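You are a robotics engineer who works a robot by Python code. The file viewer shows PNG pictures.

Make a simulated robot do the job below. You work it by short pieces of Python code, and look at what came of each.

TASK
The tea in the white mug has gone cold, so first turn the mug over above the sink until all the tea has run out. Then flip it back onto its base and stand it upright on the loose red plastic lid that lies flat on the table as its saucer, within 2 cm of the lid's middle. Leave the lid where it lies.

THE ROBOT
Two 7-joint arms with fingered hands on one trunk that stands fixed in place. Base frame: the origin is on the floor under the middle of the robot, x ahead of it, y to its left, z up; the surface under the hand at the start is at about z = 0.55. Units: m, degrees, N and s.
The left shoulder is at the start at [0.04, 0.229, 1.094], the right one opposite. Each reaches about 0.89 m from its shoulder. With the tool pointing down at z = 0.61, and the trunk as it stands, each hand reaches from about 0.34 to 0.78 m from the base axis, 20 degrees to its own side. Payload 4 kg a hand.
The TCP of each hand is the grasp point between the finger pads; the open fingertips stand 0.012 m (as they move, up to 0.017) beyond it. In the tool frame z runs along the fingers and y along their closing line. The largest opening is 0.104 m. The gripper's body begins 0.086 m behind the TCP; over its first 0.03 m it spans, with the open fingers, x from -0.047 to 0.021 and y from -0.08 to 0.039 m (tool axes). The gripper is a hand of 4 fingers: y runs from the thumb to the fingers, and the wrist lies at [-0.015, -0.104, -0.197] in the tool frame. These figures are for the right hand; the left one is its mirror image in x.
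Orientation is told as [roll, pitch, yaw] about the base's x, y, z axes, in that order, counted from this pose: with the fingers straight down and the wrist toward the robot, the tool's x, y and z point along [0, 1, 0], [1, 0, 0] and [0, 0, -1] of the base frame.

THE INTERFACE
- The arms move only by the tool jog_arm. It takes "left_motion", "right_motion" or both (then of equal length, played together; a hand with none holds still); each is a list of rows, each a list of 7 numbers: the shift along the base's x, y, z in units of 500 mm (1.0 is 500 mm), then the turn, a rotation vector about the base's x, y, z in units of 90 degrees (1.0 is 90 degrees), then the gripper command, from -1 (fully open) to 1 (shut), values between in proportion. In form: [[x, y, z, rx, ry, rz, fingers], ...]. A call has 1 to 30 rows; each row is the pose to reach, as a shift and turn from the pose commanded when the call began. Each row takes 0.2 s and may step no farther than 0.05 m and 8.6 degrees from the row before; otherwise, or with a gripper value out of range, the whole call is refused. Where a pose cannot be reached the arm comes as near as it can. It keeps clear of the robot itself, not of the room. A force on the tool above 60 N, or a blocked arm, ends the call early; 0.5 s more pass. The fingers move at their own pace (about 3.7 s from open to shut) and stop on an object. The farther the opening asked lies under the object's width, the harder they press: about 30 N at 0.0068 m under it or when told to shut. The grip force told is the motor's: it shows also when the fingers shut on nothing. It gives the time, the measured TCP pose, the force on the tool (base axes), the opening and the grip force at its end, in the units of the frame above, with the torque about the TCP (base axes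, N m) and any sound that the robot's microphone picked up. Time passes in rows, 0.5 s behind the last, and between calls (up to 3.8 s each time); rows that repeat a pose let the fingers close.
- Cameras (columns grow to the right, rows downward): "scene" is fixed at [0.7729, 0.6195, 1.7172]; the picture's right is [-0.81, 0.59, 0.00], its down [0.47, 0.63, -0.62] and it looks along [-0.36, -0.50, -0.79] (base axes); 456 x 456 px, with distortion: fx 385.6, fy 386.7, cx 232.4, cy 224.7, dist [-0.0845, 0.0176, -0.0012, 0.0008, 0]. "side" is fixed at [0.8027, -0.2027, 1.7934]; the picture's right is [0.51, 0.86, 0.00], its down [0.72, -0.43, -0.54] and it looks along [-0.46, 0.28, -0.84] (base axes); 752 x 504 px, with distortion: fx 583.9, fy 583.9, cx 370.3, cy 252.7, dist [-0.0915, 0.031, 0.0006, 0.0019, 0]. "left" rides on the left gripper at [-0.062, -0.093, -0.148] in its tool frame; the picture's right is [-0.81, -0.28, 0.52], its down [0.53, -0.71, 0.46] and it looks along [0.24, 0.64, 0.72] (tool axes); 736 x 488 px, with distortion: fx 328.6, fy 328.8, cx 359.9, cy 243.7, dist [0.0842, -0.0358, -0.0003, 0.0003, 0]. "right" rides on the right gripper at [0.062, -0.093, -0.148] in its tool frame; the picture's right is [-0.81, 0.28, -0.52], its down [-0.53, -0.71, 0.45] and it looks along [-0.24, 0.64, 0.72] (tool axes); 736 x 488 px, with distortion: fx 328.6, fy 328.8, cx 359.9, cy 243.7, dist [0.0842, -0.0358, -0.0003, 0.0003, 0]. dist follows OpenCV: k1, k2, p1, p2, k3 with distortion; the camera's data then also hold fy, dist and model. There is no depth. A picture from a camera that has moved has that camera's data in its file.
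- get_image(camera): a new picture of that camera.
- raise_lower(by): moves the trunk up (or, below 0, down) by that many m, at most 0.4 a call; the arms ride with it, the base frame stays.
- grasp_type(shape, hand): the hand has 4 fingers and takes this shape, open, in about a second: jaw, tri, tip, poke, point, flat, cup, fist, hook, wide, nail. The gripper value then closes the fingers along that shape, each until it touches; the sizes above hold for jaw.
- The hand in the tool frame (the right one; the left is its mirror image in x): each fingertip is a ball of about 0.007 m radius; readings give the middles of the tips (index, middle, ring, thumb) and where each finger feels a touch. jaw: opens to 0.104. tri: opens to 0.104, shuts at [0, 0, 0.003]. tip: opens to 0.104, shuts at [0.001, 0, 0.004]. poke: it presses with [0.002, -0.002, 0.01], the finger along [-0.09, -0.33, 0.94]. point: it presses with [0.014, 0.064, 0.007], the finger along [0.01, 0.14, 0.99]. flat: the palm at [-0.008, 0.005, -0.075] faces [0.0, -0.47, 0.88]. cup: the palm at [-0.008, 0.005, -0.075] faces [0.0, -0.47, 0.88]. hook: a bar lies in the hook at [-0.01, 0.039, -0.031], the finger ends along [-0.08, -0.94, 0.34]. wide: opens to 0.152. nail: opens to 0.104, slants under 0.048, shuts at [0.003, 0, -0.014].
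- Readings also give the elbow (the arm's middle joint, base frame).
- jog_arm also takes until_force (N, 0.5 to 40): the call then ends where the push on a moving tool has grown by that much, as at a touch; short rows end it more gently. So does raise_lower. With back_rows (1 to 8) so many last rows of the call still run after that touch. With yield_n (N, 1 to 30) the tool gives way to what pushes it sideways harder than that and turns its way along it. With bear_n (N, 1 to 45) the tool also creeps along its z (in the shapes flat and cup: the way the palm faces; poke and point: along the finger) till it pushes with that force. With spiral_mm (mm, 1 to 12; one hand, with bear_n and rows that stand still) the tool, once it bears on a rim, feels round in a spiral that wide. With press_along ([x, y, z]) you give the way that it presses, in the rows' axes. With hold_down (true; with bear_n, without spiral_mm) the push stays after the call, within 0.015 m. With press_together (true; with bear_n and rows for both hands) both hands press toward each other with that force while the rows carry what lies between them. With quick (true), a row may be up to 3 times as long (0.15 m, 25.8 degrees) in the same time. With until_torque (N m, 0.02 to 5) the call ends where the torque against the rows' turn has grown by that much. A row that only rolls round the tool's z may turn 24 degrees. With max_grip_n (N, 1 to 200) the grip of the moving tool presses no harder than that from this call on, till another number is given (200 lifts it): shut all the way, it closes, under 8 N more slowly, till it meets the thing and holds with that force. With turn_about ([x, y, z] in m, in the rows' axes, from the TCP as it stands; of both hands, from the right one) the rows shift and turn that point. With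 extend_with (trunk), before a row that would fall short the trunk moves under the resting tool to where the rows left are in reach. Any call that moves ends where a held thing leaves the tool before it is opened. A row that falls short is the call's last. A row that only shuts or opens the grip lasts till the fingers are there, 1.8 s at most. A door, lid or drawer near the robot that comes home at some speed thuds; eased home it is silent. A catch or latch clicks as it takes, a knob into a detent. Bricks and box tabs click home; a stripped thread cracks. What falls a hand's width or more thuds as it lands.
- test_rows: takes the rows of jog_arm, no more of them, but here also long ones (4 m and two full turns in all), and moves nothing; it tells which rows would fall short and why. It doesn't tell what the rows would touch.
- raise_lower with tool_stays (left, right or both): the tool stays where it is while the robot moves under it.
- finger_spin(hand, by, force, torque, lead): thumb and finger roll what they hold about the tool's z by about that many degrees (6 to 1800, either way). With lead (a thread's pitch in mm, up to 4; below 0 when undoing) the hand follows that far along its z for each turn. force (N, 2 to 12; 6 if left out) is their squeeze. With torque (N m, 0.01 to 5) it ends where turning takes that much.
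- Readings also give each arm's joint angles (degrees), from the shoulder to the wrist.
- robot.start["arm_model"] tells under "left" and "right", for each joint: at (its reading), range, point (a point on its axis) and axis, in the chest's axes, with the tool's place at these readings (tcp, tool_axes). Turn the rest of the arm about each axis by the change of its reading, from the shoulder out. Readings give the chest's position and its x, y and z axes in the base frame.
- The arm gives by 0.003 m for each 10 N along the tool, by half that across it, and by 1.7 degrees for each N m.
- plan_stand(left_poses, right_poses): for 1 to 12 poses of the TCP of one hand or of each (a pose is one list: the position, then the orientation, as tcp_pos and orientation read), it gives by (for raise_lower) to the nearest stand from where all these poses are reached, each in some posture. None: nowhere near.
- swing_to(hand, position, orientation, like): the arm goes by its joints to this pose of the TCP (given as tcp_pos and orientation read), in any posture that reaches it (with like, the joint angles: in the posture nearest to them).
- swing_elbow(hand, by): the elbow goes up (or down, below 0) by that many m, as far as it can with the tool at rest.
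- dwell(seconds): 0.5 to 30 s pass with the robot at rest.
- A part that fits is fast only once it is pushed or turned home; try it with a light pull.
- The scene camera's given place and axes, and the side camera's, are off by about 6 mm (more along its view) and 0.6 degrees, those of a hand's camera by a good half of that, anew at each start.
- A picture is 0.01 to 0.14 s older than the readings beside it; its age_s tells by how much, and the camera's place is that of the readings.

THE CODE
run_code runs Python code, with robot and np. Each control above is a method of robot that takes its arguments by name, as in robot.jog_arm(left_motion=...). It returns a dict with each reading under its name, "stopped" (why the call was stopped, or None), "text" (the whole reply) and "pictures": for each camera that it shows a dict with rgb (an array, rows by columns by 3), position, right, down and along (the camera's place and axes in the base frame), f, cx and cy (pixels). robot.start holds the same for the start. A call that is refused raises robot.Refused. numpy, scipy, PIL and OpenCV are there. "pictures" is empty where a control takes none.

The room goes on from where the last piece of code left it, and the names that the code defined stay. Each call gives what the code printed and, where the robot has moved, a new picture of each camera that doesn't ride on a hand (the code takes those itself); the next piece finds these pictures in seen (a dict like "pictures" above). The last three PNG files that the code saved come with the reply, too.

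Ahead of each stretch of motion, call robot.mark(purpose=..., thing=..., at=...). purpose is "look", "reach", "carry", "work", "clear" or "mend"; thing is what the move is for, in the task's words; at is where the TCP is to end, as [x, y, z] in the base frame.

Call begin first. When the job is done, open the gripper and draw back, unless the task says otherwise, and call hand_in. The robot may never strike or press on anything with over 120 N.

Request:
begin()

```text
The code runs in /workdir/runs/start0.
t: 0.0
left_tcp_pos: [0.3631, 0.4543, 1.1201]
left_orientation: [0.1, 0.0, 0.1]
left_force: [0.0, 0.2, -0.4]
left_wrist_torque: [0.01, 0.01, 0.0]
left_opening: 0.1034
left_gripper_force: 0.0
left_shape: jaw
left_fingertips: [[-0.0062, 0.0573, 0.0029], [0.0109, 0.0588, 0.0036], [0.0273, 0.06, 0.0001], [-0.0004, -0.0594, 0.0023]]
left_joint angles: [-2.2, 84.6, 53.3, 119.4, 92.8, -103.6, 25.8]
left_elbow: [0.0573, 0.5726, 1.0822]
right_tcp_pos: [0.448, 0.0679, 1.2202]
right_orientation: [0.0, 0.0, -0.2]
right_force: [0.3, -0.6, 0.1]
right_wrist_torque: [0.01, -0.01, 0.0]
right_opening: 0.1035
right_gripper_force: 0.1
right_shape: jaw
right_fingertips: [[0.0058, 0.0583, 0.0032], [-0.0103, 0.0587, 0.0045], [-0.0281, 0.0598, 0.0001], [-0.0003, -0.0593, 0.0018]]
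right_joint angles: [130.8, 7.9, -79.5, 87.7, -87.4, 101.1, -99.6]
right_elbow: [0.2987, -0.2487, 1.3249]
trunk travel left (down, up): [-0.299, 0.208]
chest position: [0.0144, 0.0001, 1.094]
chest axes: [[0.9999, 0.0, -0.0134], [0.0, 1.0, 0.0], [0.0134, 0.0, 0.9999]]
at 0 s; pictures: scene, side
```

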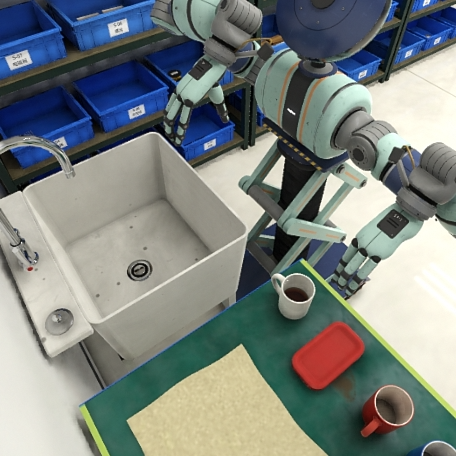

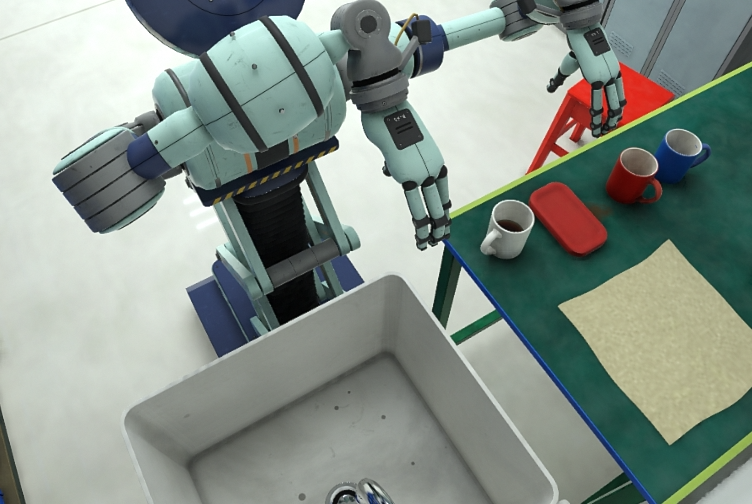

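```python
import pprint
from PIL import Image
print(robot.start.keys())
pprint.pprint(robot.start['arm_model'])
P={}
for c in ['scene','side','left','right']:
    r=robot.get_image(camera=c)
    p=r['pictures'][c]; P[c]=p
    print(c,{k:v for k,v in p.items() if k!='rgb'})
Image.fromarray(P['left']['rgb']).save('l.png')
Image.fromarray(P['right']['rgb']).save('r.png')
Image.fromarray(P['scene']['rgb']).resize((1368,1368),Image.LANCZOS).save('s.png')
```

```text
dict_keys(['stopped', 'text', 't', 'left_tcp_pos', 'left_orientation', 'left_force', 'left_wrist_torque', 'left_opening', 'left_gripper_force', 'left_shape', 'left_fingertips', 'left_joint angles', 'left_elbow', 'right_tcp_pos', 'right_orientation', 'right_force', 'right_wrist_torque', 'right_opening', 'right_gripper_force', 'right_shape', 'right_fingertips', 'right_joint angles', 'right_elbow', 'trunk travel left (down, up)', 'chest position', 'chest axes', 'pictures', 'arm_model'])
{'left': {'at': [-2.2, 84.64, 53.32, 119.36, 92.83, -103.6, 25.75],
          'axis': [[0.0, -1.0, 0.0],
                   [0.9997, 0.0, -0.0251],
                   [0.0023, -0.9956, 0.0934],
                   [0.7868, -0.0558, -0.6147],
                   [-0.5391, 0.4228, -0.7284],
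                   [-0.3391, -0.9006, -0.2719],
                   [-0.6226, -0.0018, 0.7826]],
          'point': [[0.0254, 0.1579, 0.0007],
                    [0.0254, 0.2288, 0.0007],
                    [0.0252, 0.3318, -0.0089],
                    [0.0434, 0.5741, -0.0076],
                    [0.1069, 0.559, 0.0751],
                    [0.2226, 0.4683, 0.2314],
                    [0.2568, 0.4684, 0.1883]],
          'range': [[-66.0, 170.0],
                    [-23.0, 147.0],
                    [-147.0, 147.0],
                    [2.0, 144.0],
                    [-164.0, 164.0],
                    [-115.0, 115.0],
                    [-172.0, 172.0]],
          'slides': [False, False, False, False, False, False, False],
          'tcp': [0.3322, 0.4537, 0.0369],
          'tool_axes': [[-0.001, 1.0, 0.0015],
                        [0.9997, 0.001, 0.0262],
                        [0.0262, 0.0016, -0.9997]]},
 'right': {'at': [130.75, 7.89, -79.46, 87.74, -87.44, 101.13, -99.58],
           'axis': [[0.0, -1.0, 0.0],
                    [0.6628, 0.0, -0.7488],
                    [0.7417, -0.1373, 0.6566],
                    [-0.6705, -0.1813, 0.7195],
                    [0.0091, 0.9676, 0.2522],
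                    [-0.7711, 0.1674, -0.6143],
                    [0.6229, -0.0015, -0.7823]],
           'point': [[0.0254, -0.158, 0.0007],
                     [0.0254, -0.229, 0.0007],
                     [0.1021, -0.2431, 0.0686],
                     [0.2803, -0.2466, 0.2338],
                     [0.3038, -0.1543, 0.2789],
                     [0.3057, 0.0533, 0.333],
                     [0.34, 0.0532, 0.29]],
           'range': [[-66.0, 170.0],
                     [-23.0, 147.0],
                     [-147.0, 147.0],
                     [2.0, 144.0],
                     [-164.0, 164.0],
                     [-115.0, 115.0],
                     [-172.0, 172.0]],
           'slides': [False, False, False, False, False, False, False],
           'tcp': [0.4154, 0.068, 0.1386],
           'tool_axes': [[0.0016, 1.0, -0.0006],
                         [0.9996, -0.0016, 0.0267],
                         [0.0267, -0.0006, -0.9996]]}}
scene {'position': array([0.7729, 0.6195, 1.7172]), 'right': array([-0.8062,  0.5917,  0.    ]), 'down': array([ 0.4658,  0.6347, -0.6166]), 'along': array([-0.3648, -0.4971, -0.7873]), 'f': 385.6, 'cx': 232.4, 'cy': 224.7, 'fy': 386.7, 'dist': array([-0.0845,  0.0176, -0.0012,  0.0008,  0.    ]), 'model': 'radial', 'age_s': 0.039}
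side {'position': array([ 0.8027, -0.2027,  1.7934]), 'right': array([0.5122, 0.8589, 0.    ]), 'down': array([ 0.7241, -0.4319, -0.5377]), 'along': array([-0.4618,  0.2754, -0.8431]), 'f': 583.9, 'cx': 370.3, 'cy': 252.7, 'fy': 583.9, 'dist': array([-0.0915,  0.031 ,  0.0006,  0.0019,  0.    ]), 'model': 'radial', 'age_s': 0.038}
left {'position': array([0.2691, 0.3919, 1.2687]), 'right': array([-0.2757, -0.8098, -0.5179]), 'down': array([-0.7136,  0.5334, -0.4542]), 'along': array([ 0.6441,  0.2443, -0.7249]), 'f': 328.6, 'cx': 359.9, 'cy': 243.7, 'fy': 328.8, 'dist': array([ 0.0842, -0.0358, -0.0003,  0.0003,  0.    ]), 'model': 'radial', 'age_s': 0.036}
right {'position': array([0.3554, 0.1315, 1.3666]), 'right': array([ 0.2735, -0.8096,  0.5195]), 'down': array([-0.7137, -0.5329, -0.4546]), 'along': array([ 0.6449, -0.2464, -0.7234]), 'f': 328.6, 'cx': 359.9, 'cy': 243.7, 'fy': 328.8, 'dist': array([ 0.0842, -0.0358, -0.0003,  0.0003,  0.    ]), 'model': 'radial', 'age_s': 0.038}
at 0 s; pictures: l.png, r.png, s.png
```

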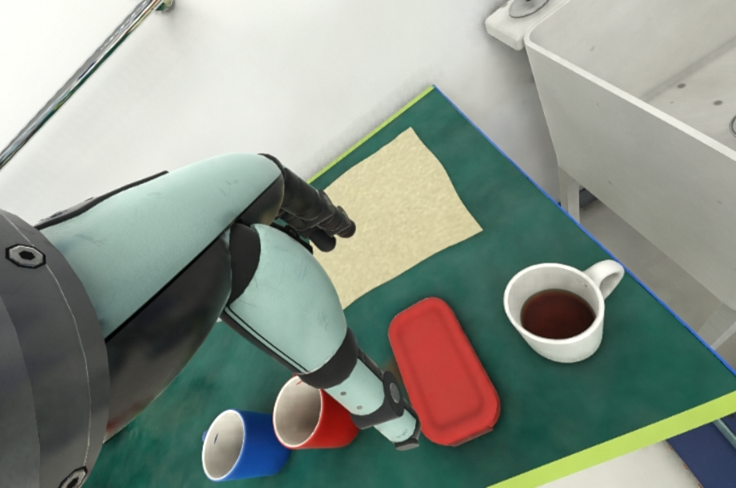

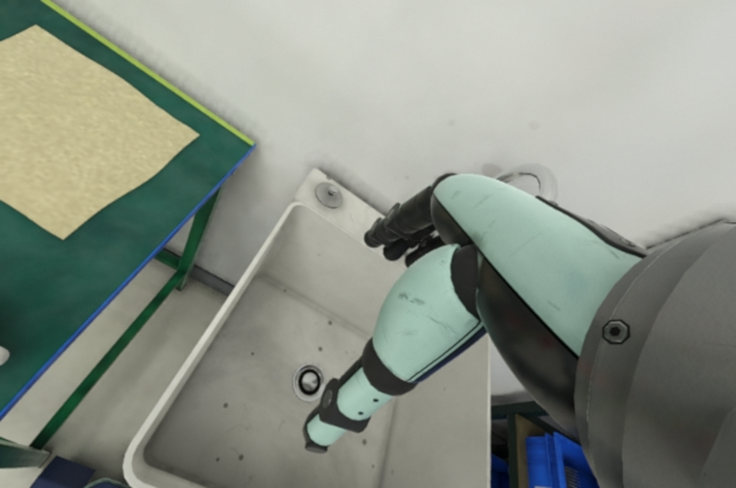

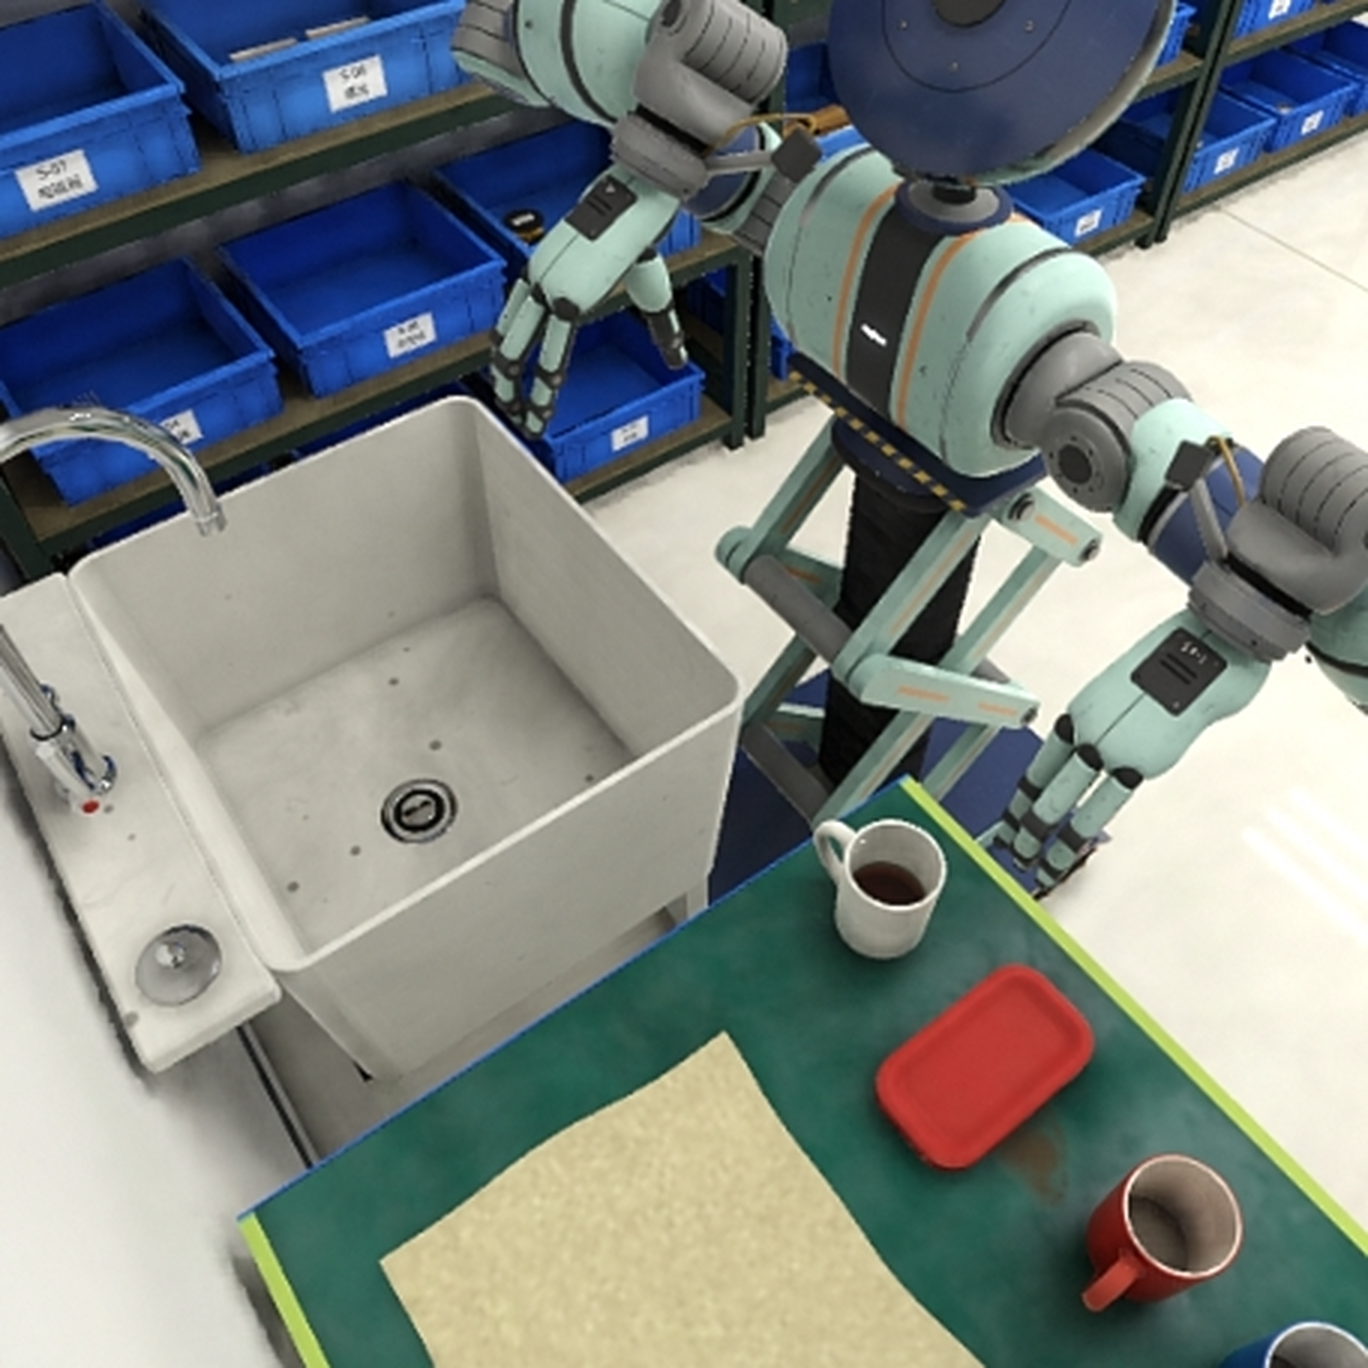

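```python
import cv2
from PIL import ImageDraw
def K(p): return np.array([[p['f'],0,p['cx']],[0,p['fy'],p['cy']],[0,0,1.]])
def Rc(p): return np.array([p['right'],p['down'],p['along']])
def ray(p,uv):
    n=cv2.undistortPointsIter(np.array([[uv]],float),K(p),np.array(p['dist']),None,None,(3,100,1e-9))[0,0]
    d=Rc(p).T@np.array([n[0],n[1],1.]); return np.array(p['position']),d/np.linalg.norm(d)
def proj(p,X):
    X=np.atleast_2d(X).astype(float)
    Xc=(X-p['position'])@Rc(p).T
    return cv2.projectPoints(Xc,np.zeros(3),np.zeros(3),K(p),np.array(p['dist']))[0][:,0]
def onz(p,uv,z):
    o,d=ray(p,uv); return o+d*(z-o[2])/d[2]
def tri(obs):
    A=np.zeros((3,3));b=np.zeros(3);rs=[]
    for p,uv in obs:
        o,d=ray(p,uv);M=np.eye(3)-np.outer(d,d);A+=M;b+=M@o;rs.append((o,M))
    X=np.linalg.solve(A,b)
    return X.round(4),[round(float(np.linalg.norm(M@(X-o))),4) for o,M in rs]
def crop(p,box,s,name,grid=10,pts=None):
    im=Image.fromarray(p['rgb']).crop(box); im=im.resize((im.width*s,im.height*s),Image.BICUBIC)
    d=ImageDraw.Draw(im)
    if grid:
        for u in range((box[0]//grid+1)*grid,box[2],grid):
            x=(u-box[0]+.5)*s; d.line([x,0,x,8],fill=(255,255,0)); d.text((x-8,10),str(u),fill=(255,255,0))
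            for v in range((box[1]//grid+1)*grid,box[3],grid):
                y=(v-box[1]+.5)*s; d.ellipse([x-1,y-1,x+1,y+1],fill=(255,255,0))
        for v in range((box[1]//grid+1)*grid,box[3],grid):
            y=(v-box[1]+.5)*s; d.line([0,y,8,y],fill=(255,255,0)); d.text((10,y-5),str(v),fill=(255,255,0))
    if pts is not None:
        for u,v in proj(p,pts):
            x=(u-box[0]+.5)*s;y=(v-box[1]+.5)*s; d.ellipse([x-1.5,y-1.5,x+1.5,y+1.5],fill=(255,0,255))
    im.save(name); return im
crop(P['scene'],(260,250,380,400),8,'a.png')
crop(P['side'],(440,170,620,280),7,'b.png')
crop(P['left'],(375,245,640,455),5,'c.png')
```

```text
at 0 s; pictures: a.png, b.png, c.png
```

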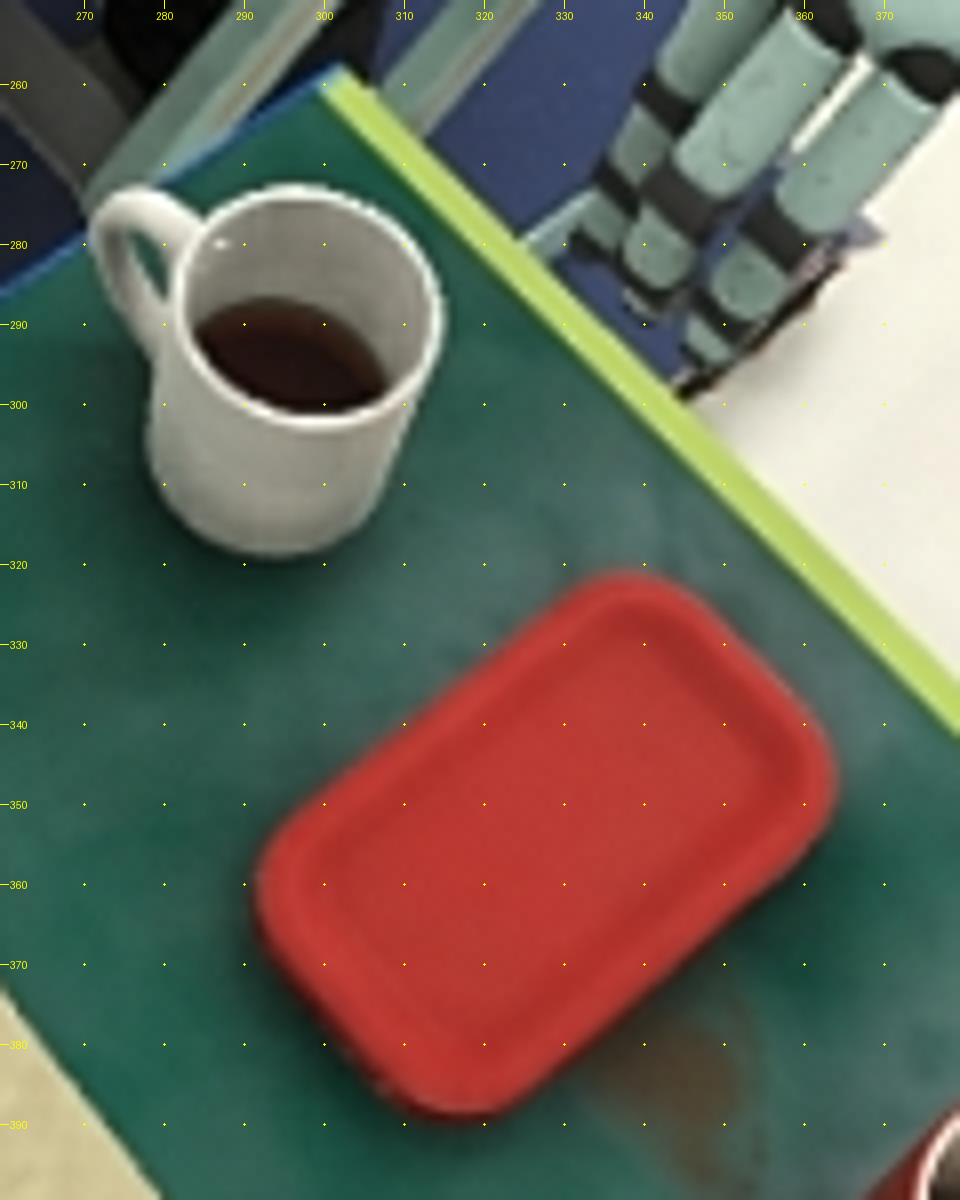

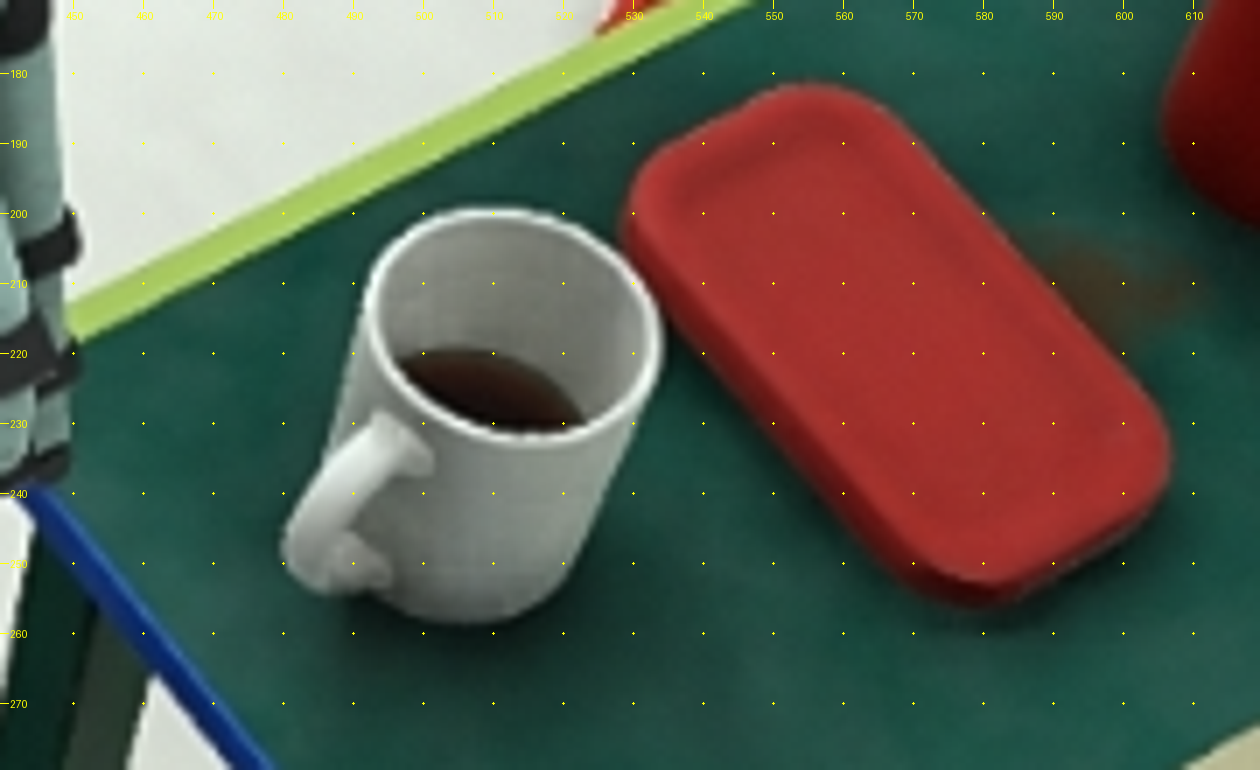

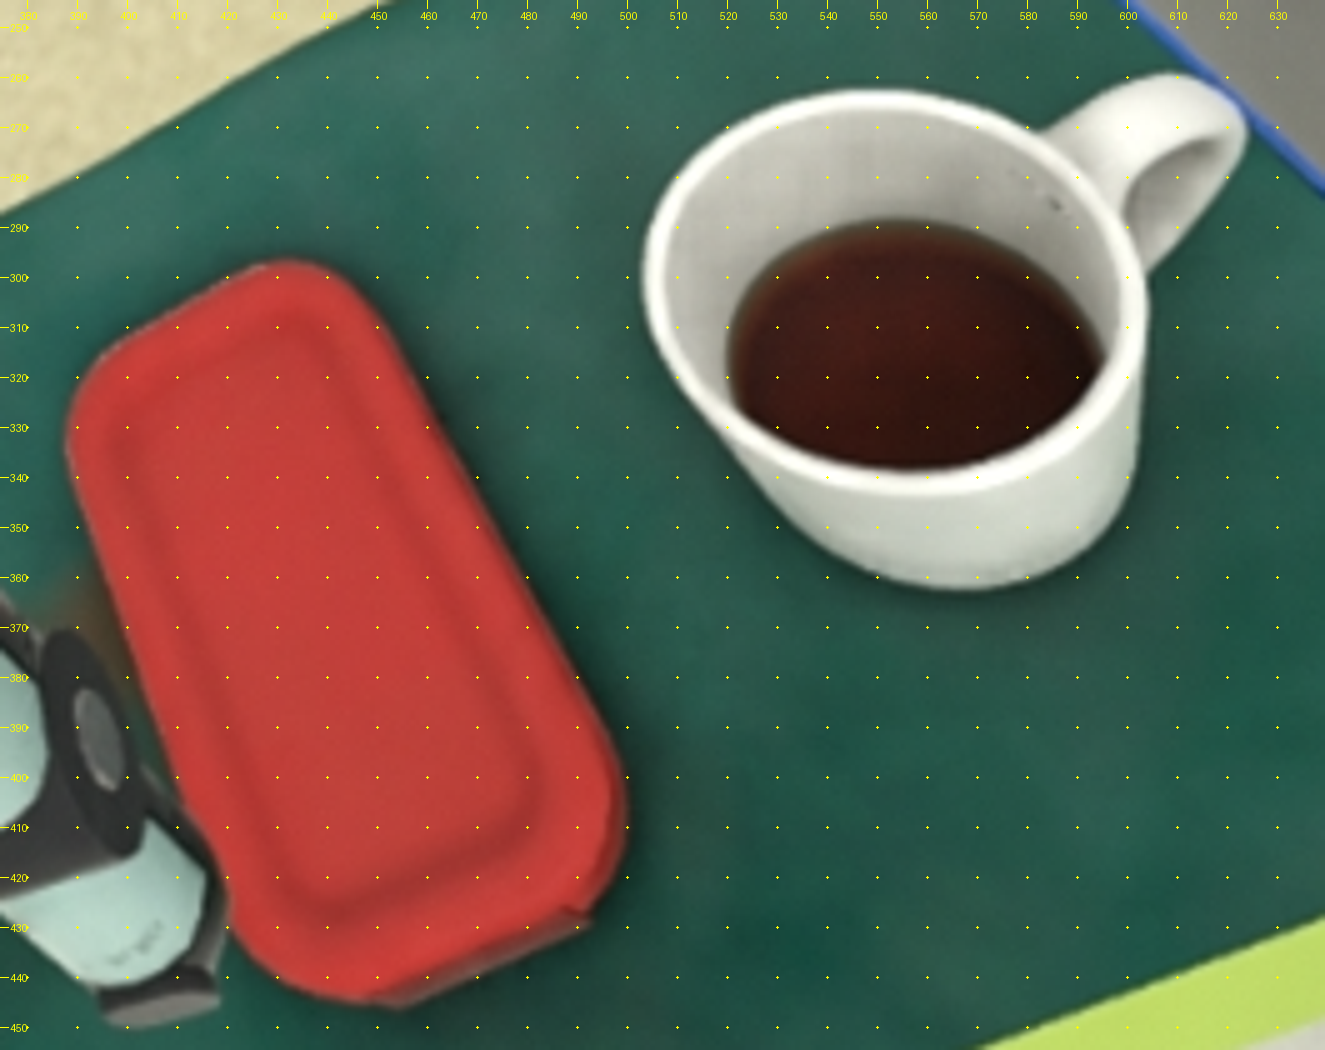

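```python
S,D,L,Rr=P['scene'],P['side'],P['left'],P['right']
print('rim',tri([(S,(298,287.8)),(D,(512.7,216.2)),(L,(553.5,303))]))
print('rim sd',tri([(S,(298,287.8)),(D,(512.7,216.2))]))
print('lid',tri([(S,(327.8,355)),(D,(568,217)),(L,(441,364))]))
print('cloth c1',tri([(S,(241.3,343.5)),(D,(558,305)),(L,(482,230)),(Rr,(63,239))]))
print('cloth c2',tri([(S,(126.5,420)),(D,(670,444)),(L,(411,127)),(Rr,(199,135))]))
print('cloth c3',tri([(D,(669,239)),(L,(341,308))]))
print('table far corner',tri([(S,(79,405.5)),(L,(435,85)),(Rr,(256,145))]))
print('red mug rim',tri([(S,(394,405)),(D,(638.5,162.5)),(L,(298,410))]))
print('blue mug rim',tri([(D,(683,142.5)),(L,(223,445))]))
print('drain',tri([(S,(139.5,270)),(D,(346,497)),(Rr,(309,382))]))
print('plug',tri([(S,(59,321)),(Rr,(329,194))]))
print('sink near-left corner',tri([(S,(246,231)),(D,(397,273)),(Rr,(127,470))]))
print('sink near-right corner',tri([(S,(154,132)),(D,(124,416))]))
print('sink far-left corner',tri([(S,(94,323)),(L,(525,40)),(Rr,(295,202))]))
```

```text
rim (array([0.3865, 0.3537, 0.9126]), [0.0014, 0.0018, 0.003])
rim sd (array([0.3872, 0.3553, 0.913 ]), [0.0001, 0.0001])
lid (array([0.4091, 0.5009, 0.8299]), [0.0023, 0.0039, 0.0053])
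cloth c1 (array([0.5529, 0.3544, 0.8202]), [0.0023, 0.0042, 0.0021, 0.0061])
cloth c2 (array([0.8554, 0.3462, 0.82  ]), [0.0043, 0.0053, 0.0038, 0.0079])
cloth c3 (array([0.5588, 0.6182, 0.8464]), [0.013, 0.013])
table far corner (array([0.9336, 0.2551, 0.8101]), [0.0021, 0.0052, 0.0051])
red mug rim (array([0.4107, 0.6671, 0.9107]), [0.0016, 0.0017, 0.0013])
blue mug rim (array([0.4192, 0.791 , 0.9125]), [0.0022, 0.0022])
drain (array([ 0.6082, -0.1429,  0.5614]), [0.0112, 0.0086, 0.0057])
plug (array([0.8872, 0.0648, 0.8528]), [0.0011, 0.0011])
sink near-left corner (array([0.3548, 0.1176, 0.8595]), [0.0029, 0.0042, 0.0051])
sink near-right corner (array([ 0.3592, -0.4069,  0.8676]), [0.0013, 0.0013])
sink far-left corner (array([0.8178, 0.1179, 0.8517]), [0.0012, 0.0034, 0.0043])
at 0 s; pictures: none, as the robot has not moved
```

```python
from scipy.optimize import least_squares
np.set_printoptions(precision=4,suppress=True,linewidth=160)
def px(box,s,pts): return [(box[0]+x/s-.5,box[1]+y/s-.5) for x,y in pts]
rimS=px((260,250),8,[(298,185),(445,318),(315,431),(170,300),(205,218),(400,228),(410,397),(205,383)])
rimD=px((440,170),7,[(495,207),(664,345),(535,446),(362,310),(400,235),(610,252),(630,416),(415,406)])
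rimL=px((375,245),5,[(875,89),(1148,310),(915,495),(642,275),(705,148),(1065,155),(1085,430),(720,425)])
def fitc(X):
    f=lambda q:np.hypot(X[:,0]-q[0],X[:,1]-q[1])-q[2]
    r=least_squares(f,[X[:,0].mean(),X[:,1].mean(),.04]);return r.x,np.abs(r.fun).max()
for z in (0.905,0.912,0.92):
    for p,pts in ((S,rimS),(D,rimD),(L,rimL)):
        print(z,fitc(np.array([onz(p,u,z) for u in pts])))
print('handle top outer',tri([(S,(273.5,276.5)),(D,(484.5,242)),(L,(616,265))]))
print('tap spout',tri([(S,(70,175)),(D,(366,488))]))
def circ(c,r,z,n=36): 
    a=np.linspace(0,2*np.pi,n,endpoint=False); return np.c_[c[0]+r*np.cos(a),c[1]+r*np.sin(a),np.full(n,z)]
c=(0.3865,0.354)
pts=np.r_[circ(c,.041,.912),circ(c,.041,.82)]
crop(P['scene'],(260,250,330,330),10,'a.png',pts=pts)
crop(P['side'],(470,190,550,270),10,'b.png',pts=pts)
crop(P['left'],(490,245,640,385),6,'c.png',pts=pts)
```

```text
0.905 (array([0.3834, 0.3521, 0.0411]), np.float64(0.00047656401160037914))
0.905 (array([0.383 , 0.3607, 0.0402]), np.float64(0.0009932012389914577))
0.905 (array([0.3919, 0.3516, 0.0414]), np.float64(0.0005665577880040046))
0.912 (array([0.3867, 0.3545, 0.0407]), np.float64(0.0004724567128625637))
0.912 (array([0.3863, 0.3562, 0.0399]), np.float64(0.0009853754747807392))
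0.912 (array([0.3895, 0.3524, 0.0406]), np.float64(0.0005556534587933606))
0.92 (array([0.3906, 0.3571, 0.0403]), np.float64(0.00046776265709504855))
0.92 (array([0.3901, 0.3512, 0.0395]), np.float64(0.0009764317441199946))
0.92 (array([0.3868, 0.3533, 0.0397]), np.float64(0.0005431913684118897))
handle top outer (array([0.3996, 0.2853, 0.89  ]), [0.0043, 0.0031, 0.003])
tap spout (array([ 0.6938, -0.1401,  1.074 ]), [0.0061, 0.0061])
at 0 s; pictures: a.png, b.png, c.png
```

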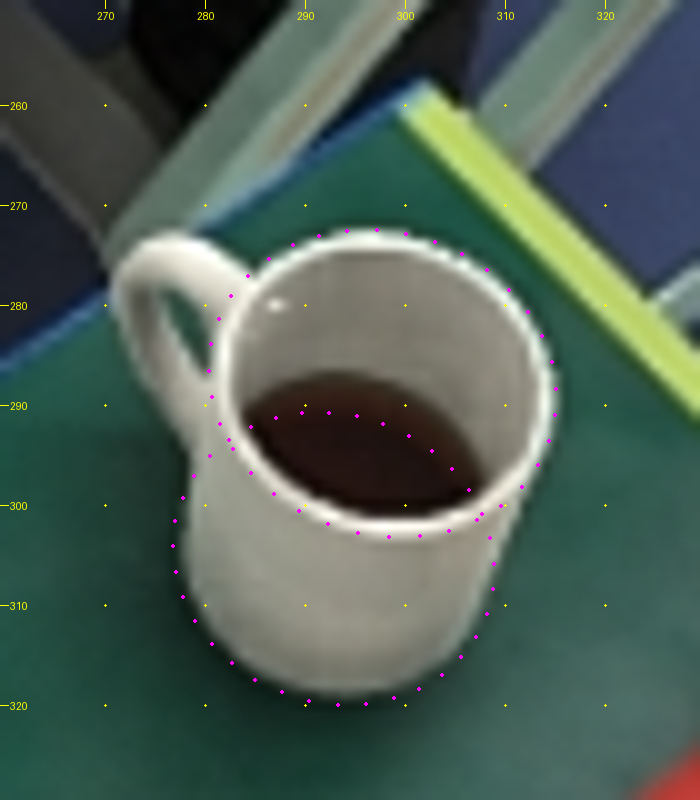

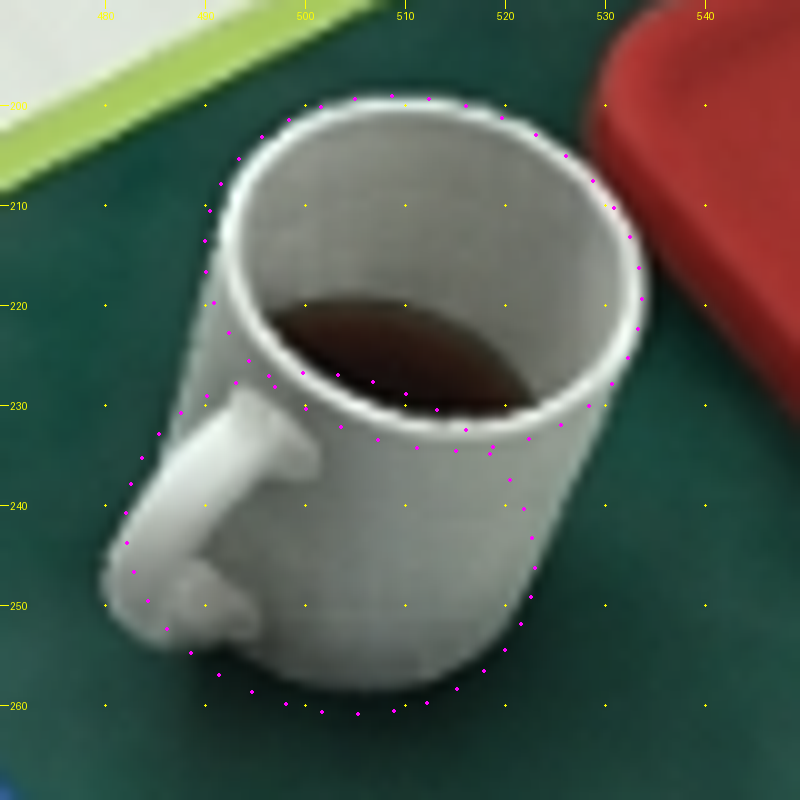

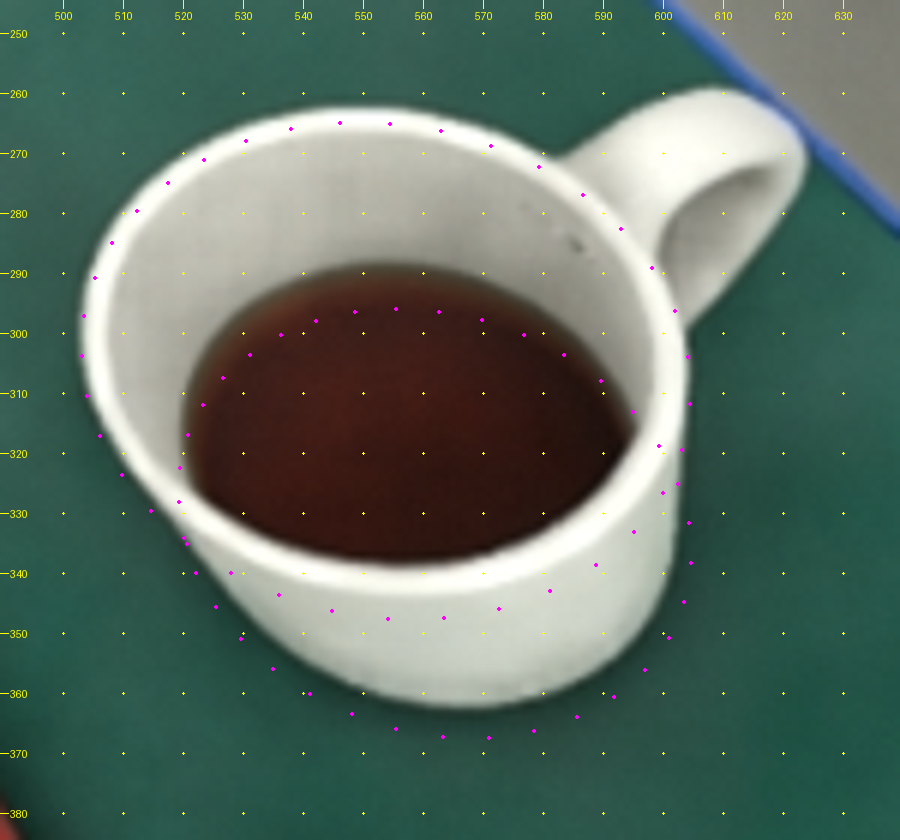

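```python
from scipy.spatial.transform import Rotation as Rot, Slerp
def topview(p,z,x0,x1,y0,y1,res=0.0004):
    xs=np.arange(x1,x0,-res); ys=np.arange(y1,y0,-res)
    X,Y=np.meshgrid(xs,ys,indexing='ij')
    uv=proj(p,np.c_[X.ravel(),Y.ravel(),np.full(X.size,z)]).reshape(X.shape+(2,)).astype(np.float32)
    im=cv2.remap(p['rgb'],uv[...,0],uv[...,1],cv2.INTER_CUBIC)
    im=Image.fromarray(im); d=ImageDraw.Draw(im)
    for x in np.arange(np.ceil(x0*50)/50,x1,0.02):
        d.text((0,(x1-x)/res-5),'%.2f'%x,fill=(255,255,0))
        for y in np.arange(np.ceil(y0*50)/50,y1,0.02):
            u,v=(y1-y)/res,(x1-x)/res; d.ellipse([u-1,v-1,u+1,v+1],fill=(255,255,0))
    for y in np.arange(np.ceil(y0*50)/50,y1,0.02): d.text(((y1-y)/res-10,0),'%.2f'%y,fill=(255,255,0))
    return np.array(im)
Image.fromarray(np.hstack([topview(p,0.832,0.28,0.53,0.42,0.59) for p in (S,D,L)])).save('a.png')
print('table corner',onz(S,(302,257.5),.82),onz(L,(735,392),.82), onz(D,(450,213),.82),onz(D,(750,63),.82))
AM=robot.start['arm_model']['left']
CH=np.array(robot.start['chest position']); CA=np.array(robot.start['chest axes']).T
def fk(q,AM=AM,ch=None):
    ch=CH if ch is None else ch
    R=np.eye(3);t=np.zeros(3);pts=[]
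    for i in range(7):
        p=np.array(AM['point'][i]);a=np.array(AM['axis'][i]);a=a/np.linalg.norm(a)
        pts.append(R@p+t)
        Ri=Rot.from_rotvec(a*np.radians(q[i]-AM['at'][i])).as_matrix()
        t=R@(p-Ri@p)+t; R=R@Ri
    tcp=R@np.array(AM['tcp'])+t; T=R@np.array(AM['tool_axes']).T
    return CA@tcp+ch, CA@T, np.array(pts)@CA.T+ch
print(fk(AM['at']))
print(robot.start['text'])
```

```text
table corner [0.2696 0.2606 0.82  ] [0.2802 0.2687 0.82  ] [0.2703 0.3069 0.82  ] [0.2714 1.2739 0.82  ]
(array([0.3471, 0.4538, 1.1264]), array([[-0.001 ,  1.    ,  0.0128],
       [ 1.    ,  0.001 ,  0.0016],
       [ 0.0015,  0.0128, -1.    ]]), array([[0.0398, 0.158 , 1.0944],
       [0.0398, 0.2289, 1.0944],
       [0.0395, 0.3319, 1.0848],
       [0.0577, 0.5742, 1.0858],
       [0.1223, 0.5591, 1.1677],
       [0.2401, 0.4684, 1.3224],
       [0.2737, 0.4685, 1.2788]]))
t: 0.0
left_tcp_pos: [0.3631, 0.4543, 1.1201]
left_orientation: [0.1, 0.0, 0.1]
left_force: [0.0, 0.2, -0.4]
left_wrist_torque: [0.01, 0.01, 0.0]
left_opening: 0.1034
left_gripper_force: 0.0
left_shape: jaw
left_fingertips: [[-0.0062, 0.0573, 0.0029], [0.0109, 0.0588, 0.0036], [0.0273, 0.06, 0.0001], [-0.0004, -0.0594, 0.0023]]
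left_joint angles: [-2.2, 84.6, 53.3, 119.4, 92.8, -103.6, 25.8]
left_elbow: [0.0573, 0.5726, 1.0822]
right_tcp_pos: [0.448, 0.0679, 1.2202]
right_orientation: [0.0, 0.0, -0.2]
right_force: [0.3, -0.6, 0.1]
right_wrist_torque: [0.01, -0.01, 0.0]
right_opening: 0.1035
right_gripper_force: 0.1
right_shape: jaw
right_fingertips: [[0.0058, 0.0583, 0.0032], [-0.0103, 0.0587, 0.0045], [-0.0281, 0.0598, 0.0001], [-0.0003, -0.0593, 0.0018]]
right_joint angles: [130.8, 7.9, -79.5, 87.7, -87.4, 101.1, -99.6]
right_elbow: [0.2987, -0.2487, 1.3249]
trunk travel left (down, up): [-0.299, 0.208]
chest position: [0.0144, 0.0001, 1.094]
chest axes: [[0.9999, 0.0, -0.0134], [0.0, 1.0, 0.0], [0.0134, 0.0, 0.9999]]
at 0 s; pictures: a.png
```

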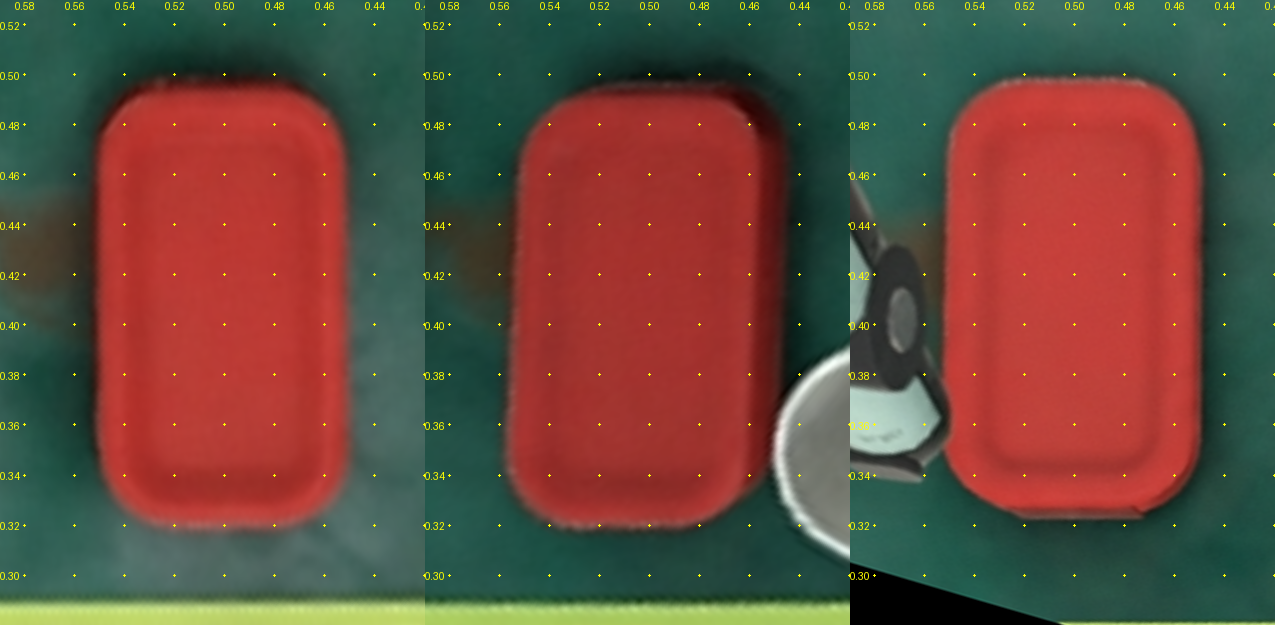

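```python
R0=np.array([[0,1,0],[1,0,0],[0,0,-1.]]).T
def o2R(o): return Rot.from_euler('xyz',o,degrees=True).as_matrix()@R0
def R2o(R): return Rot.from_matrix(R@R0.T).as_euler('xyz',degrees=True)
st=robot.start
tl=np.array(st['left_fingertips'])@o2R(st['left_orientation']).T+st['left_tcp_pos']
tr=np.array(st['right_fingertips'])@o2R(st['right_orientation']).T+st['right_tcp_pos']
crop(S,(140,60,440,320),4,'a.png',grid=0,pts=np.r_[tl,tr])
crop(D,(340,0,660,270),4,'b.png',grid=0,pts=np.r_[tl,tr])
def Rside(az,t):
    az,t=np.radians([az,t]); a=np.array([np.cos(az),np.sin(az),0]);Z=np.array([0,0,1.])
    z=a*np.cos(t)-Z*np.sin(t); x=-Z*np.cos(t)-a*np.sin(t); return np.c_[x,np.cross(z,x),z]
RG=np.array(AM['range'])
def ik(p,R,q0,w=1e-4,ch=None):
    q0=np.clip(np.array(q0,float),RG[:,0]+.01,RG[:,1]-.01)
    def f(q):
        t,T,_=fk(q,ch=ch); return np.r_[(t-p),0.3*Rot.from_matrix(T@R.T).as_rotvec(),w*(q-q0)]
    r=least_squares(f,q0,bounds=(RG[:,0],RG[:,1])); return r.x,np.linalg.norm(r.fun[:6])
def mkrows(p0,Ra,poses,g):
    gs=np.broadcast_to(g,(len(poses),))
    return [list(np.r_[(p-p0)/0.5,Rot.from_matrix(R@Ra.T).as_rotvec()/(np.pi/2),gg].astype(float)) for (p,R),gg in zip(poses,gs)]
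def seg(pa,Ra,pb,Rb,n):
    rv=Rot.from_matrix(Rb@Ra.T).as_rotvec()
    return [(np.array(pa)+(np.array(pb)-pa)*s,Rot.from_rotvec(rv*s).as_matrix()@Ra) for s in np.arange(1,n+1)/n]
p0=np.array(st['left_tcp_pos']);Rs=o2R(st['left_orientation'])
Rg=Rside(-60,20); pg=np.array([0.389,0.353,0.877])
path=seg(p0,Rs,pg-0.08*Rg[:,2]+[0,0,.03],Rg,16); path+=seg(*path[-1],pg,Rg,3)
path+=seg(pg,Rg,pg+[0,0,.12],Rg,3)
Rp=Rside(-70,20);pp=np.array([0.53,-0.04,1.02])
path+=seg(*path[-1],pp,Rp,8)
ax=np.array([np.cos(np.radians(-33)),np.sin(np.radians(-33)),-0.1]);ax/=np.linalg.norm(ax)
path+=[(pp,Rot.from_rotvec(ax*np.radians(a)).as_matrix()@Rp) for a in range(15,181,15)]
q=np.array(AM['at'])
for i,(p,R) in enumerate(path):
    q,e=ik(p,R,q);pts=fk(q)[2];print(i,q.round(0),round(e,4),pts[3].round(3),pts[5].round(3))
r=robot.test_rows(left_motion=mkrows(p0,Rs,path[:30],-1));print(r)
```

```text
0 [  -4.   83.   51.  119.   92. -100.   28.] 0.0 [0.057 0.574 1.072] [0.253 0.478 1.302]
1 [  -4.   79.   52.  120.   91. -100.   30.] 0.0 [0.056 0.571 1.049] [0.248 0.487 1.286]
2 [ -4.  74.  53. 121.  91. -99.  32.] 0.0 [0.054 0.567 1.025] [0.242 0.495 1.269]
3 [ -4.  70.  54. 122.  90. -99.  34.] 0.0 [0.051 0.562 1.001] [0.236 0.503 1.251]
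4 [ -5.  66.  55. 124.  89. -98.  36.] 0.0 [0.048 0.554 0.977] [0.23  0.51  1.232]
5 [ -5.  62.  56. 125.  89. -97.  37.] 0.0 [0.044 0.545 0.953] [0.224 0.517 1.212]
6 [ -6.  58.  57. 126.  88. -96.  38.] 0.0 [0.04  0.533 0.93 ] [0.218 0.522 1.192]
7 [ -6.  53.  57. 126.  87. -95.  39.] 0.0 [0.035 0.52  0.908] [0.212 0.527 1.171]
8 [ -7.  49.  58. 127.  87. -94.  40.] 0.0 [0.03  0.506 0.887] [0.206 0.531 1.15 ]
9 [ -8.  45.  59. 128.  86. -93.  40.] 0.0 [0.025 0.489 0.867] [0.2   0.534 1.127]
10 [ -8.  40.  60. 128.  86. -91.  41.] 0.0 [0.019 0.471 0.848] [0.194 0.536 1.105]
11 [ -9.  36.  60. 129.  86. -90.  41.] 0.0 [0.014 0.452 0.831] [0.188 0.537 1.082]
12 [-10.  31.  60. 129.  86. -88.  41.] 0.0 [0.008 0.431 0.816] [0.182 0.537 1.059]
13 [-10.  27.  61. 129.  86. -87.  40.] 0.0 [0.003 0.41  0.802] [0.176 0.536 1.035]
14 [-10.  23.  61. 129.  86. -85.  40.] 0.0 [-0.001  0.387  0.79 ] [0.171 0.534 1.011]
15 [-11.  19.  61. 128.  86. -83.  40.] 0.0 [-0.005  0.364  0.779] [0.166 0.531 0.988]
16 [-11.  15.  57. 130.  82. -81.  38.] 0.0 [-0.005  0.343  0.771] [0.178 0.509 0.969]
17 [-11.  11.  53. 131.  78. -79.  36.] 0.0 [-0.004  0.32   0.764] [0.191 0.487 0.95 ]
18 [-11.   8.  49. 131.  74. -77.  34.] 0.0 [-0.004  0.298  0.758] [0.203 0.466 0.93 ]
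19 [ -8.  12.  50. 134.  74. -80.  42.] 0.0 [0.011 0.323 0.763] [0.203 0.466 0.97 ]
20 [ -5.  17.  50. 137.  75. -82.  50.] 0.0 [0.03  0.351 0.771] [0.203 0.466 1.01 ]
21 [ -1.  23.  51. 139.  76. -85.  58.] 0.0 [0.051 0.383 0.785] [0.203 0.466 1.05 ]
22 [  1.  21.  42. 143.  68. -84.  63.] 0.0001 [0.07  0.371 0.781] [0.223 0.421 1.053]
23 [  6.  19.  31. 144.  60. -84.  67.] 0.0077 [0.097 0.358 0.779] [0.25  0.382 1.055]
24 [ 10.  17.  20. 144.  51. -84.  70.] 0.0125 [0.127 0.337 0.778] [0.276 0.339 1.057]
25 [ 15.  12.   9. 144.  40. -85.  73.] 0.0091 [0.154 0.308 0.777] [0.294 0.29  1.061]
26 [ 18.   8.  -1. 143.  30. -86.  75.] 0.0001 [0.173 0.275 0.779] [0.305 0.24  1.065]
27 [ 21.   3.  -9. 139.  22. -85.  76.] 0.0 [0.192 0.243 0.784] [0.325 0.194 1.068]
28 [ 24.  -1. -16. 134.  16. -83.  77.] 0.0 [0.208 0.213 0.793] [0.346 0.149 1.071]
29 [ 27.  -6. -21. 127.  11. -80.  77.] 0.0 [0.221 0.183 0.803] [0.367 0.103 1.073]
30 [ 30.  -1. -26. 127.   8. -79.  70.] 0.0 [0.238 0.208 0.812] [0.362 0.095 1.08 ]
31 [ 34.   3. -30. 127.   6. -79.  63.] 0.0 [0.253 0.23  0.822] [0.357 0.086 1.085]
32 [ 37.   7. -36. 128.   3. -78.  56.] 0.0 [0.268 0.251 0.835] [0.351 0.076 1.086]
33 [ 41.  10. -41. 128.  -0. -77.  49.] 0.0 [0.28  0.269 0.849] [0.344 0.067 1.085]
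34 [ 44.  13. -47. 128.  -3. -76.  41.] 0.0 [0.292 0.285 0.864] [0.338 0.058 1.08 ]
35 [ 47.  16. -52. 128.  -6. -75.  34.] 0.0 [0.302 0.3   0.88 ] [0.332 0.051 1.073]
36 [ 51.  18. -58. 128.  -9. -73.  26.] 0.0 [0.31  0.313 0.896] [0.328 0.045 1.064]
37 [ 54.  21. -64. 128. -12. -71.  18.] 0.0 [0.317 0.326 0.912] [0.325 0.042 1.053]
38 [ 58.  23. -69. 128. -14. -69.   9.] 0.0 [0.323 0.338 0.929] [0.323 0.042 1.042]
39 [ 62.  25. -75. 128. -16. -67.   1.] 0.0 [0.329 0.349 0.947] [0.323 0.043 1.03 ]
40 [ 65.  27. -80. 128. -18. -65.  -8.] 0.0 [0.333 0.36  0.966] [0.324 0.048 1.019]
41 [ 69.  29. -86. 128. -20. -62. -17.] 0.0 [0.336 0.37  0.986] [0.327 0.054 1.01 ]
{'stopped': None, 'text': 'left hand would fall short: row 24, 25, 26, 27, 28, 29 (row 24: joint 4 at its end (1 is at the shoulder); short by 0.042 m and 1.0 degrees; another posture of the arm reaches the last pose; with extend_with the robot looks for a place from which the rows are in reach)\nleft fingertips at the last pose, as now bent (base frame): [[0.583, -0.025, 1.025], [0.583, -0.02, 1.009], [0.58, -0.011, 0.994], [0.472, -0.062, 1.02]]', 'left hand would fall short': 'row 24, 25, 26, 27, 28, 29 (row 24: joint 4 at its end (1 is at the shoulder); short by 0.042 m and 1.0 degrees; another posture of the arm reaches the last pose; with extend_with the robot looks for a place from which the rows are in reach)', 'left fingertips at the last pose, as now bent (base frame)': [[0.583, -0.025, 1.025], [0.583, -0.02, 1.009], [0.58, -0.011, 0.994], [0.472, -0.062, 1.02]], 'pictures': {}}
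at 0 s; pictures: scene, side, a.png, b.png
```

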